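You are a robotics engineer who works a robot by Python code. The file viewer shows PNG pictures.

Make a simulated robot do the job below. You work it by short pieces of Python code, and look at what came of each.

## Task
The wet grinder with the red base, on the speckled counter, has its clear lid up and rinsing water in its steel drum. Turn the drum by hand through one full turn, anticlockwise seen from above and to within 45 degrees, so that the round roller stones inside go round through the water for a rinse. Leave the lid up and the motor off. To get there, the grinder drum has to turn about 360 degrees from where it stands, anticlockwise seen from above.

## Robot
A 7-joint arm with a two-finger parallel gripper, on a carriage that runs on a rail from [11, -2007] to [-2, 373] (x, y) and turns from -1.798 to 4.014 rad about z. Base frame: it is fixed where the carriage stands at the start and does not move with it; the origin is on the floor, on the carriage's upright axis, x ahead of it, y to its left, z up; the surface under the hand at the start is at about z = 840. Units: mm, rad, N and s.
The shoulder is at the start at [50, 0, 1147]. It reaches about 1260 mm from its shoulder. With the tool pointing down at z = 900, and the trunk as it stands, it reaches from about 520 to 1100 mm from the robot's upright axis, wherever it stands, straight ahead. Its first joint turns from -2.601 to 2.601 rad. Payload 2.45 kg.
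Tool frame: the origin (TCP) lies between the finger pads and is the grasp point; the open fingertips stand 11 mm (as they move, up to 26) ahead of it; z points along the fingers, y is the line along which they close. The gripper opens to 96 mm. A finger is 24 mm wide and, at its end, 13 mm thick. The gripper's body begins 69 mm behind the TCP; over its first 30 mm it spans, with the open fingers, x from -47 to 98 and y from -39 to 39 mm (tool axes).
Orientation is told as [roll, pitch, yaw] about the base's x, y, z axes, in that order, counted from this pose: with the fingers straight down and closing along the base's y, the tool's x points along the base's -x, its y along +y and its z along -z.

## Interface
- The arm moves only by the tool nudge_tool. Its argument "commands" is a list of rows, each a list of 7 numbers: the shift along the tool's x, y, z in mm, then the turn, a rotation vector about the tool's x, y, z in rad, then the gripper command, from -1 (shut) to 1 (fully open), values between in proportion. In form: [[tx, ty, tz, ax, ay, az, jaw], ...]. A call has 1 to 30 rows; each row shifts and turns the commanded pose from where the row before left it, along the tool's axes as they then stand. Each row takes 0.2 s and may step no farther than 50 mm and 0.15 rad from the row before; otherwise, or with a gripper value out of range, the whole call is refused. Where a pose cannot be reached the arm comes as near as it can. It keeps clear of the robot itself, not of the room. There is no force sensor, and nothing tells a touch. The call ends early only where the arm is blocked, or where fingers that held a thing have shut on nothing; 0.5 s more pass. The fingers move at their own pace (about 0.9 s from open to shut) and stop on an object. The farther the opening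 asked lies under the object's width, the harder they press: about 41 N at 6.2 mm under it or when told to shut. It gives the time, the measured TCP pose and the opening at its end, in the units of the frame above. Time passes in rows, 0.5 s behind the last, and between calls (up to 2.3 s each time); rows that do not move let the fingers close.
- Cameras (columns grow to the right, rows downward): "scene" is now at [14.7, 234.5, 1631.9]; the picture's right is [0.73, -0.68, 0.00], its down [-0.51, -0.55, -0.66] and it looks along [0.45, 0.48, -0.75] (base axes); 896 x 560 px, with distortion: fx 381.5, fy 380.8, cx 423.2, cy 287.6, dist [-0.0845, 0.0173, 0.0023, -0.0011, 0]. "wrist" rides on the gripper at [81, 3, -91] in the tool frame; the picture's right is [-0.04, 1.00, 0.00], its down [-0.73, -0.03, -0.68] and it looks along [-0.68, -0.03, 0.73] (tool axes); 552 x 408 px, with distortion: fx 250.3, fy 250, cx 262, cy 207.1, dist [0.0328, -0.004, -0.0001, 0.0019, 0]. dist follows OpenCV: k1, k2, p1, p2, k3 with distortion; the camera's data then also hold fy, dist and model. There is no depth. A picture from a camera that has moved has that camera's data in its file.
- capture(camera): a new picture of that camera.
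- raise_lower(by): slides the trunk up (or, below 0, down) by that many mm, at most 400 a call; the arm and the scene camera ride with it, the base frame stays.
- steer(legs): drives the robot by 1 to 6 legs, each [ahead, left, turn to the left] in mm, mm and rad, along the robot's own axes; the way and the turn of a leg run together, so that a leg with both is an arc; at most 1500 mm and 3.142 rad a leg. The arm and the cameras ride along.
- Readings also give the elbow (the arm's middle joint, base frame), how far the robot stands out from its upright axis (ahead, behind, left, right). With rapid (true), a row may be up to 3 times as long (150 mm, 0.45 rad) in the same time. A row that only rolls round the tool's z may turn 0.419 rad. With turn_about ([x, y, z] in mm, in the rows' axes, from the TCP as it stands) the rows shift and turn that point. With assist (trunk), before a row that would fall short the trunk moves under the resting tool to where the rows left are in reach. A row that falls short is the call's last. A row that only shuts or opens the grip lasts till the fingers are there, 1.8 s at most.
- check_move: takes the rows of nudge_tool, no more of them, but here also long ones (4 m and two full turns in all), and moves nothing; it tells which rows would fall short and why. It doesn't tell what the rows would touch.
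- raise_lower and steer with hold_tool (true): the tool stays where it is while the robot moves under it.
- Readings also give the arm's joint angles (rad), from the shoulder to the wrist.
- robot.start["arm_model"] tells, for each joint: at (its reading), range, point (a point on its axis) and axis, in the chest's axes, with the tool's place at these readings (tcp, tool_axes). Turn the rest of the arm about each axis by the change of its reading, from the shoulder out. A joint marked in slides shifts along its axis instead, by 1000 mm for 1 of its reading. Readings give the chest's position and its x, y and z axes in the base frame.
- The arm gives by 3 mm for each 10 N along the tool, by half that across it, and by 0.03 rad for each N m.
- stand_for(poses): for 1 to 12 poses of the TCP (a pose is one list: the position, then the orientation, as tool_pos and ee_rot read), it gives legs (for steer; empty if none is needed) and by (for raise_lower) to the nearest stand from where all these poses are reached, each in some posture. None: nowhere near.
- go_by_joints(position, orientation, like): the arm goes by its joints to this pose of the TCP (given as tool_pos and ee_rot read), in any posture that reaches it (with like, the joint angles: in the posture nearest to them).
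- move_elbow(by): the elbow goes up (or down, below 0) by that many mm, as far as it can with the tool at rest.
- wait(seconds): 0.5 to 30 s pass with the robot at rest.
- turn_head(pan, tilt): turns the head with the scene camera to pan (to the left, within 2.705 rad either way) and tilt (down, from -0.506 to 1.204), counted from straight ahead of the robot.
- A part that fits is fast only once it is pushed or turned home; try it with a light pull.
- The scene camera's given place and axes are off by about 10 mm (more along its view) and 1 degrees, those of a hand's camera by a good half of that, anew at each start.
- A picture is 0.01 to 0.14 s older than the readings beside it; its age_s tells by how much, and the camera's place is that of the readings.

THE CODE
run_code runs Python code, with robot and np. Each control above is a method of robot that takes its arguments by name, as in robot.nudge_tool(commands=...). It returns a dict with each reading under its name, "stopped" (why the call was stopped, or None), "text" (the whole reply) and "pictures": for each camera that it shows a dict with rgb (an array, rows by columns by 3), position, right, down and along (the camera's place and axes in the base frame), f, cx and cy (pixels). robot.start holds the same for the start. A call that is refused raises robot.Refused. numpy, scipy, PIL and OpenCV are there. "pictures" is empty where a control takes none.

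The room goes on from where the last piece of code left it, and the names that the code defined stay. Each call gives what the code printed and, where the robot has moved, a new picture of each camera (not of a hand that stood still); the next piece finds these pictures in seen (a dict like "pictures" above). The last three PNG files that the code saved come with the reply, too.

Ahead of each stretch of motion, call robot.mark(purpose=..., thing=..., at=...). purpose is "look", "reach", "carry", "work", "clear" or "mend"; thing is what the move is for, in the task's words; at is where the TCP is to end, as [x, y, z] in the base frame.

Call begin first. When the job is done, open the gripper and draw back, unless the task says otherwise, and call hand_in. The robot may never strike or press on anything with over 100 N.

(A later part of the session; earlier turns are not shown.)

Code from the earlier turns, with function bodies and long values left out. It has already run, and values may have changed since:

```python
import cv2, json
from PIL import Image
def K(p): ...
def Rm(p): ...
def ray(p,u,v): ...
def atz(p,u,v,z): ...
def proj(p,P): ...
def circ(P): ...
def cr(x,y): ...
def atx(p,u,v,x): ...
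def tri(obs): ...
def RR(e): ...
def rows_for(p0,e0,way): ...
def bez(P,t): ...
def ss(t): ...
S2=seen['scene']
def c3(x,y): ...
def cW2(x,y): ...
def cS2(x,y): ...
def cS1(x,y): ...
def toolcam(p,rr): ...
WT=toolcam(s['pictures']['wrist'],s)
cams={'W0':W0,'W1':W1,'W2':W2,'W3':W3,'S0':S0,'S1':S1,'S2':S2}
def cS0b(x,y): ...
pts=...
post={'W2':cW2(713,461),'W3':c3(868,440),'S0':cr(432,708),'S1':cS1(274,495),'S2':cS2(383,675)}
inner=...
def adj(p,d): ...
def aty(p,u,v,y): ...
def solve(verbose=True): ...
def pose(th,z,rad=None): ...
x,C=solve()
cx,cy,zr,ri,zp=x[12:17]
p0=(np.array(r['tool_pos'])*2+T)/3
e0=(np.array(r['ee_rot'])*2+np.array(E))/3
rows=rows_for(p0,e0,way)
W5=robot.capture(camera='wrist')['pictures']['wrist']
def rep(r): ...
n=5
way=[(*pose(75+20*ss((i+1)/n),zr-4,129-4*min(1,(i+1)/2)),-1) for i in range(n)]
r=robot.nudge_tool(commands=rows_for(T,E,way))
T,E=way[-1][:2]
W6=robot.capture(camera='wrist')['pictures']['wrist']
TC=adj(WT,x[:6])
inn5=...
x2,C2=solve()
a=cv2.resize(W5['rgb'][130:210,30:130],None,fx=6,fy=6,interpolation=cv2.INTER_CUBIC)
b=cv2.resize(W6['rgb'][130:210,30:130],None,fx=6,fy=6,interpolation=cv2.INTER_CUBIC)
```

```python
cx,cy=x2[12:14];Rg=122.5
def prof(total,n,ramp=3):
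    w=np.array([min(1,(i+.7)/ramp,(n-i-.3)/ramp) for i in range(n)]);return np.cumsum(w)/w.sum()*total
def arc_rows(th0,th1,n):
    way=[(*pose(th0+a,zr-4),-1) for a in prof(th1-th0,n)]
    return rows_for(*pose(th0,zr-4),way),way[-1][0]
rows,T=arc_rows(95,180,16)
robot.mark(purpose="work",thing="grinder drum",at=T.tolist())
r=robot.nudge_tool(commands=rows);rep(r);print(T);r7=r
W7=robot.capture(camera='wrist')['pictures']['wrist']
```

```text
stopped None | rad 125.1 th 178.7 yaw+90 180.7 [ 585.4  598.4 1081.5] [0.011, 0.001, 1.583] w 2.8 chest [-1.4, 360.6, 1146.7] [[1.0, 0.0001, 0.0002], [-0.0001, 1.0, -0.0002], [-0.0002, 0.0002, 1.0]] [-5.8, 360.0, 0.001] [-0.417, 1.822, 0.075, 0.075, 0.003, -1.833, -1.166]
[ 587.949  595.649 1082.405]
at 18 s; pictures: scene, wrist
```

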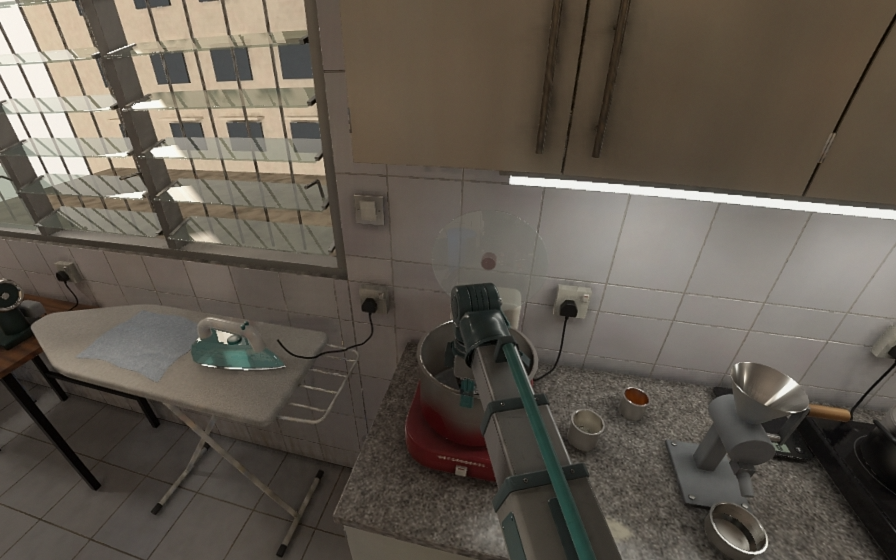

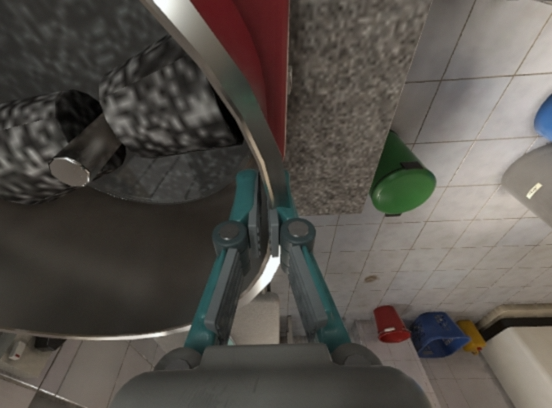

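```python
rows,T=arc_rows(180,255,14)
print(robot.check_move(commands=rows)['text'])
robot.mark(purpose="work",thing="grinder drum",at=T.tolist())
r=robot.nudge_tool(commands=rows);rep(r);print(T);r8=r
W8=robot.capture(camera='wrist')['pictures']['wrist']
```

```text
every row is in reach
stopped None | rad 122.6 th 252.8 yaw+90 256.3 [ 674.2  478.5 1082. ] [0.0, -0.005, 2.903] w 3.1 chest [-1.5, 360.1, 1146.7] [[1.0, 0.0001, 0.0003], [-0.0001, 1.0, 0.0003], [-0.0003, -0.0003, 1.0]] [-5.8, 360.0, 0.001] [-0.185, 1.803, 0.098, 0.098, 0.002, -1.808, -2.716]
[ 678.743  477.323 1082.405]
at 22 s; pictures: scene, wrist
```

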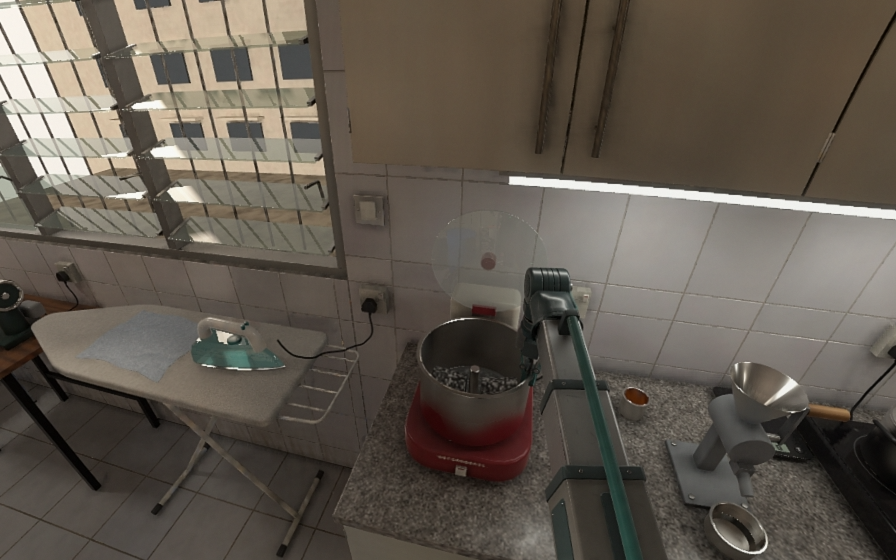

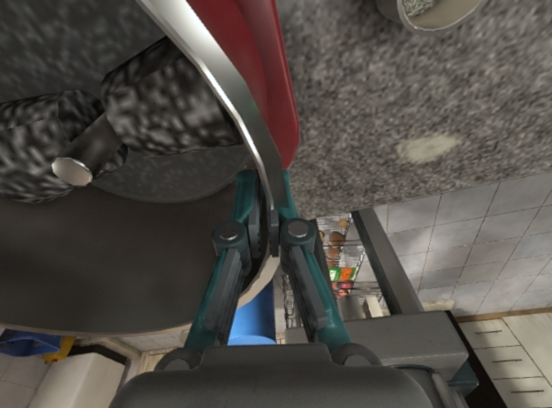

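```python
cx,cy=708.8,595.8;Rg=122.3
p0=np.array(r['tool_pos']);e0=np.array(r['ee_rot'])
T,E=pose(75,zr+42);E=np.array(E)
A=p0+[0,0,44]
way=[(p0,e0,-0.1)]+[(p0+[0,0,h],e0,-0.1) for h in (10,28,44)]
for t in prof(1,25,2.5):
    way.append((bez([A,A+[-5,45,22],T+[-35,-50,22],T],t),e0+(E-e0)*t,-0.1))
rows=rows_for(p0,e0,way);rows[0]=[0,0,0,0,0,0,-0.1]
c=robot.check_move(commands=rows)['text'];print(c,np.abs(np.array(rows)[:,5]).max())
if 'every row' in c:
    robot.mark(purpose="clear",thing="grinder drum rim",at=p0.tolist())
    r=robot.nudge_tool(commands=rows[:1]);rep(r)
    if r['grip_width']>35:
        robot.mark(purpose="reach",thing="grinder drum rim",at=T.tolist())
        r=robot.nudge_tool(commands=rows_for(r['tool_pos'],r['ee_rot'],way[1:]));rep(r);print(T)
        W9=robot.capture(camera='wrist')['pictures']['wrist'];r9=r
```

```text
every row is in reach 0.13808024579168063
stopped None | rad 120.0 th 254.5 yaw+90 255.4 [ 676.7  480.2 1082.2] [0.001, -0.007, 2.887] w 42.9 chest [-1.1, 360.4, 1146.7] [[1.0, 0.0001, 0.0], [-0.0001, 1.0, 0.0], [0.0, 0.0, 1.0]] [-5.8, 360.0, 0.001] [-0.187, 1.805, 0.099, 0.099, 0.002, -1.808, -2.698]
stopped None | rad 122.6 th 74.1 yaw+90 74.8 [ 742.4  713.7 1130. ] [0.0, -0.002, -0.265] w 42.9 chest [-1.2, 360.4, 1146.7] [[1.0, 0.0, 0.0], [0.0, 1.0, 0.0], [0.0, 0.0, 1.0]] [-5.8, 360.0, 0.001] [-0.471, 1.822, 0.173, 0.173, 0.0, -1.82, 0.737]
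[ 740.454  713.933 1128.405]
at 28 s; pictures: scene, wrist
```

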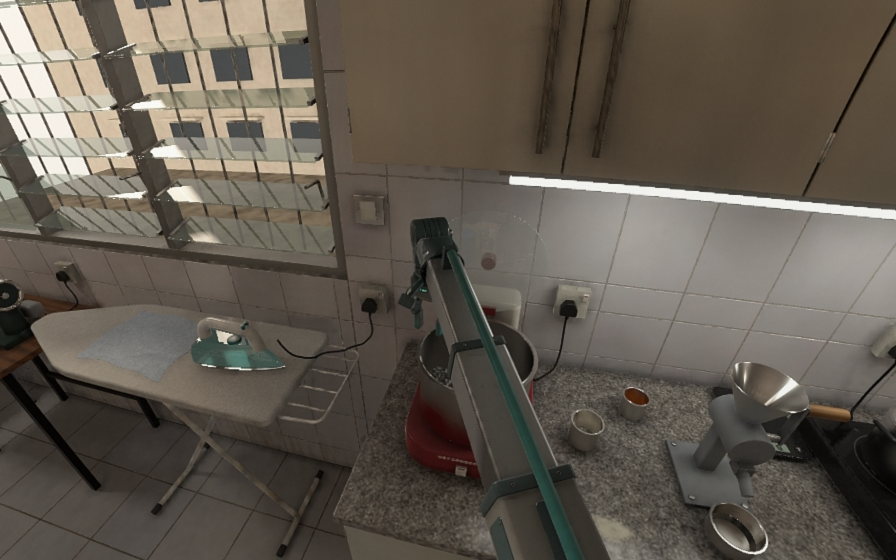

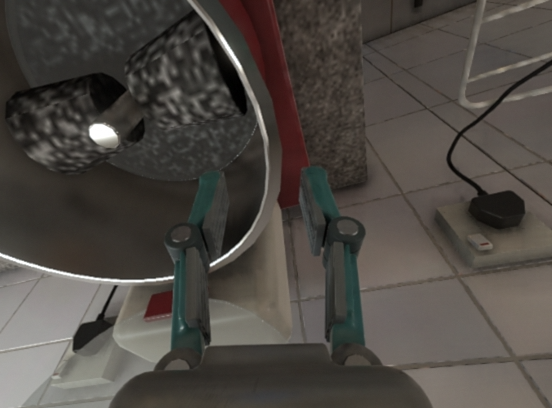

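```python
p0=(np.array(r['tool_pos'])*2+T)/3;e0=(np.array(r['ee_rot'])*2+np.array(E))/3
T,E=pose(75,zr-4);n=4
way=[(p0+(T-p0)*ss((i+1)/n),e0+(np.array(E)-e0)*ss((i+1)/n),-0.1) for i in range(n)]
robot.mark(purpose="reach",thing="grinder drum rim",at=T.tolist())
r=robot.nudge_tool(commands=rows_for(p0,e0,way)+[[0,0,0,0,0,0,-1]]);rep(r);print(T);r10=r
W10=robot.capture(camera='wrist')['pictures']['wrist']
if r['stopped'] is None and 1.5<r['grip_width']<6 and np.linalg.norm(np.array(r['tool_pos'])-T)<4:
    rows,T=arc_rows(75,254,30)
    robot.mark(purpose="work",thing="grinder drum",at=T.tolist())
    r=robot.nudge_tool(commands=rows);rep(r);print(T);r11=r
    W11=robot.capture(camera='wrist')['pictures']['wrist']
    Image.fromarray(np.hstack([W10['rgb'],W11['rgb']])).save('a.png')
```

```text
stopped None | rad 122.7 th 73.2 yaw+90 75.6 [ 744.2  713.3 1082. ] [0.002, -0.003, -0.251] w 3.3 chest [-0.9, 360.4, 1146.7] [[1.0, -0.0001, -0.0003], [0.0001, 1.0, 0.0], [0.0003, 0.0, 1.0]] [-5.8, 360.0, 0.001] [-0.469, 1.765, 0.168, 0.168, -0.002, -1.761, 0.721]
[ 740.454  713.933 1082.405]
stopped None | rad 122.6 th 252.1 yaw+90 255.5 [ 671.2  479.1 1081.8] [-0.001, -0.007, 2.888] w 3.3 chest [-2.3, 360.0, 1146.5] [[1.0, 0.0001, 0.0008], [-0.0001, 1.0, 0.0], [-0.0008, 0.0, 1.0]] [-5.8, 360.0, 0.001] [-0.187, 1.805, 0.098, 0.098, 0.005, -1.813, -2.702]
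[ 675.09   478.238 1082.405]
at 37 s; pictures: scene, wrist, a.png
```

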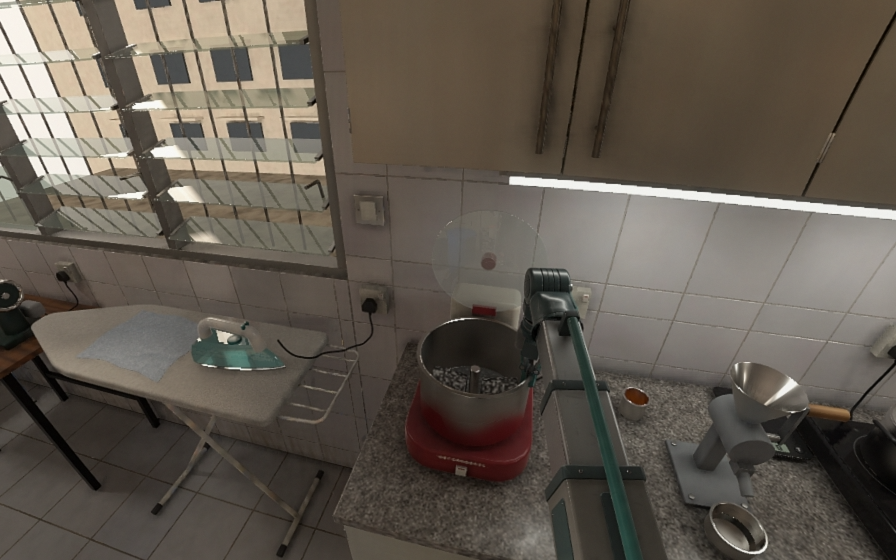

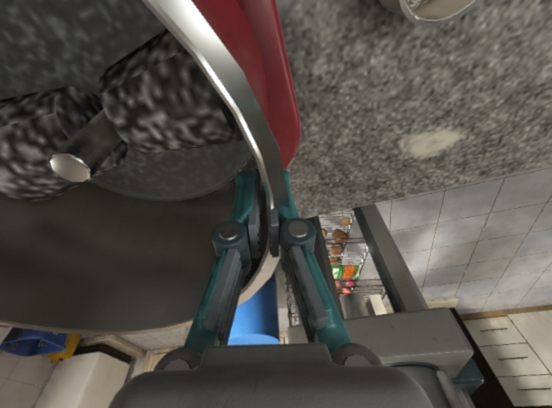

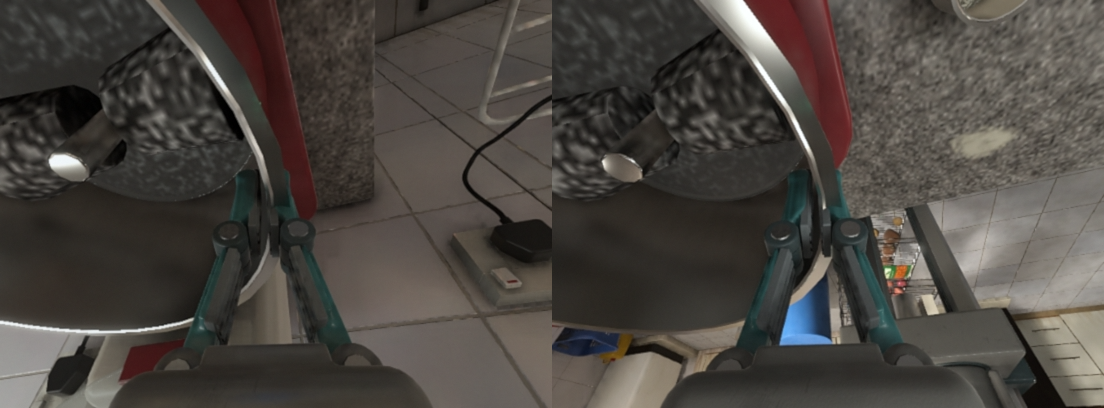

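```python
p0=np.array(r['tool_pos']);e0=np.array(r['ee_rot'])
T=np.array([630,350,1170.]);A=p0+[0,0,44]
way=[(p0+[0,0,h],e0,-0.1) for h in (10,27,44)]
for t in (.16,.34,.52,.7,.85,.95,1): way.append((bez([A,A+[-5,-10,42],T],t),e0,min(1,-0.1+1.6*t)))
rows=[[0,0,0,0,0,0,-0.1]]+rows_for(p0,e0,way)
c=robot.check_move(commands=rows)['text'];print(c)
if 'every row' in c:
    robot.mark(purpose="clear",thing="grinder drum",at=T.tolist())
    r=robot.nudge_tool(commands=rows);rep(r)
    S9=robot.capture(camera='scene')['pictures']['scene']
    Image.fromarray(np.hstack([S2['rgb'][200:500,380:660],S9['rgb'][200:500,380:660]])).resize((1680,900),Image.BICUBIC).save('a.png')
```

```text
every row is in reach
stopped None | rad 258.1 th 251.6 yaw+90 253.6 [ 627.3  350.9 1168.9] [-0.008, 0.002, 2.855] w 95.9 chest [-2.7, 359.5, 1146.7] [[1.0, 0.0, 0.0], [0.0, 1.0, 0.0], [0.0, 0.0, 1.0]] [-5.8, 360.0, 0.001] [0.019, 1.962, 0.084, 0.084, 0.009, -1.96, -2.871]
at 40 s; pictures: scene, wrist, a.png
```

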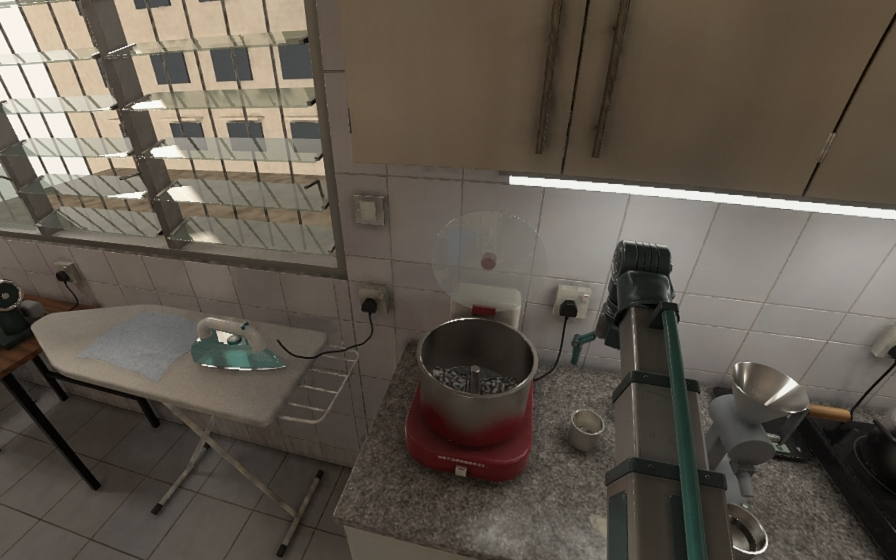

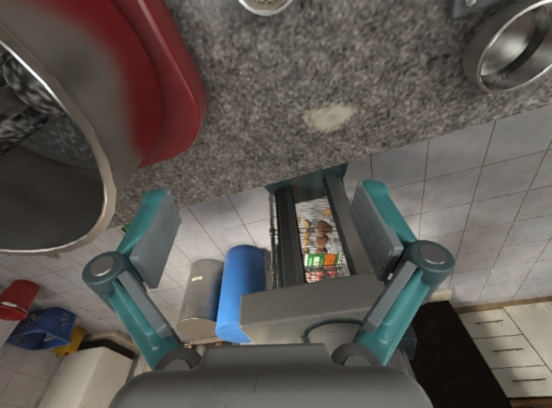

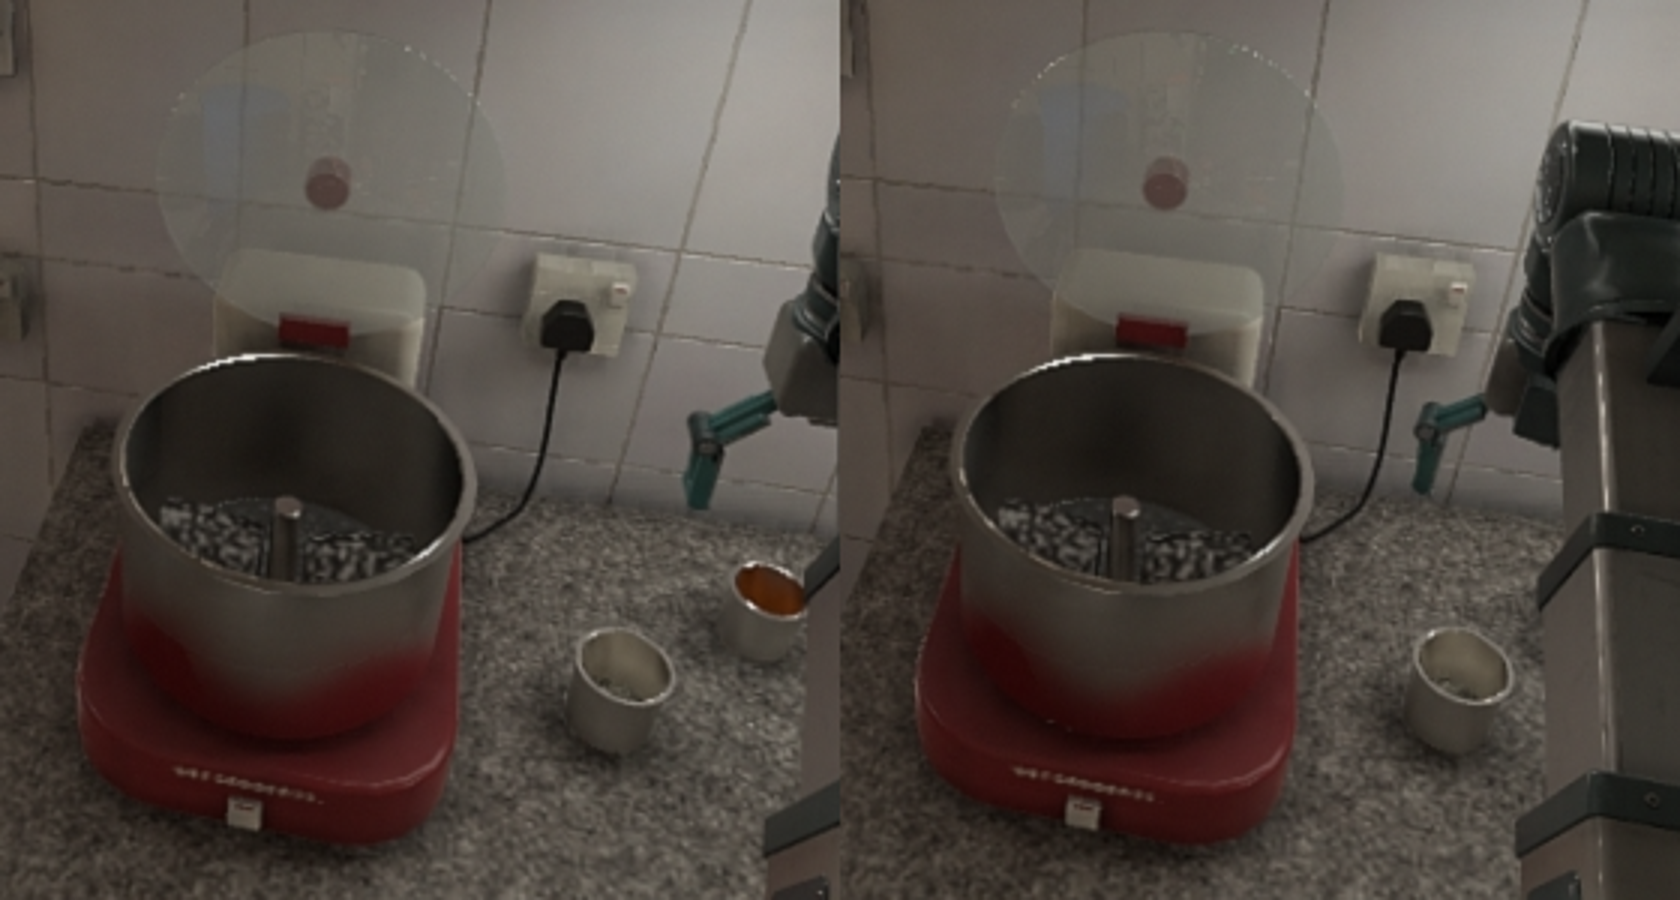

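Request:
hand_in()

```text
Handed in.
```

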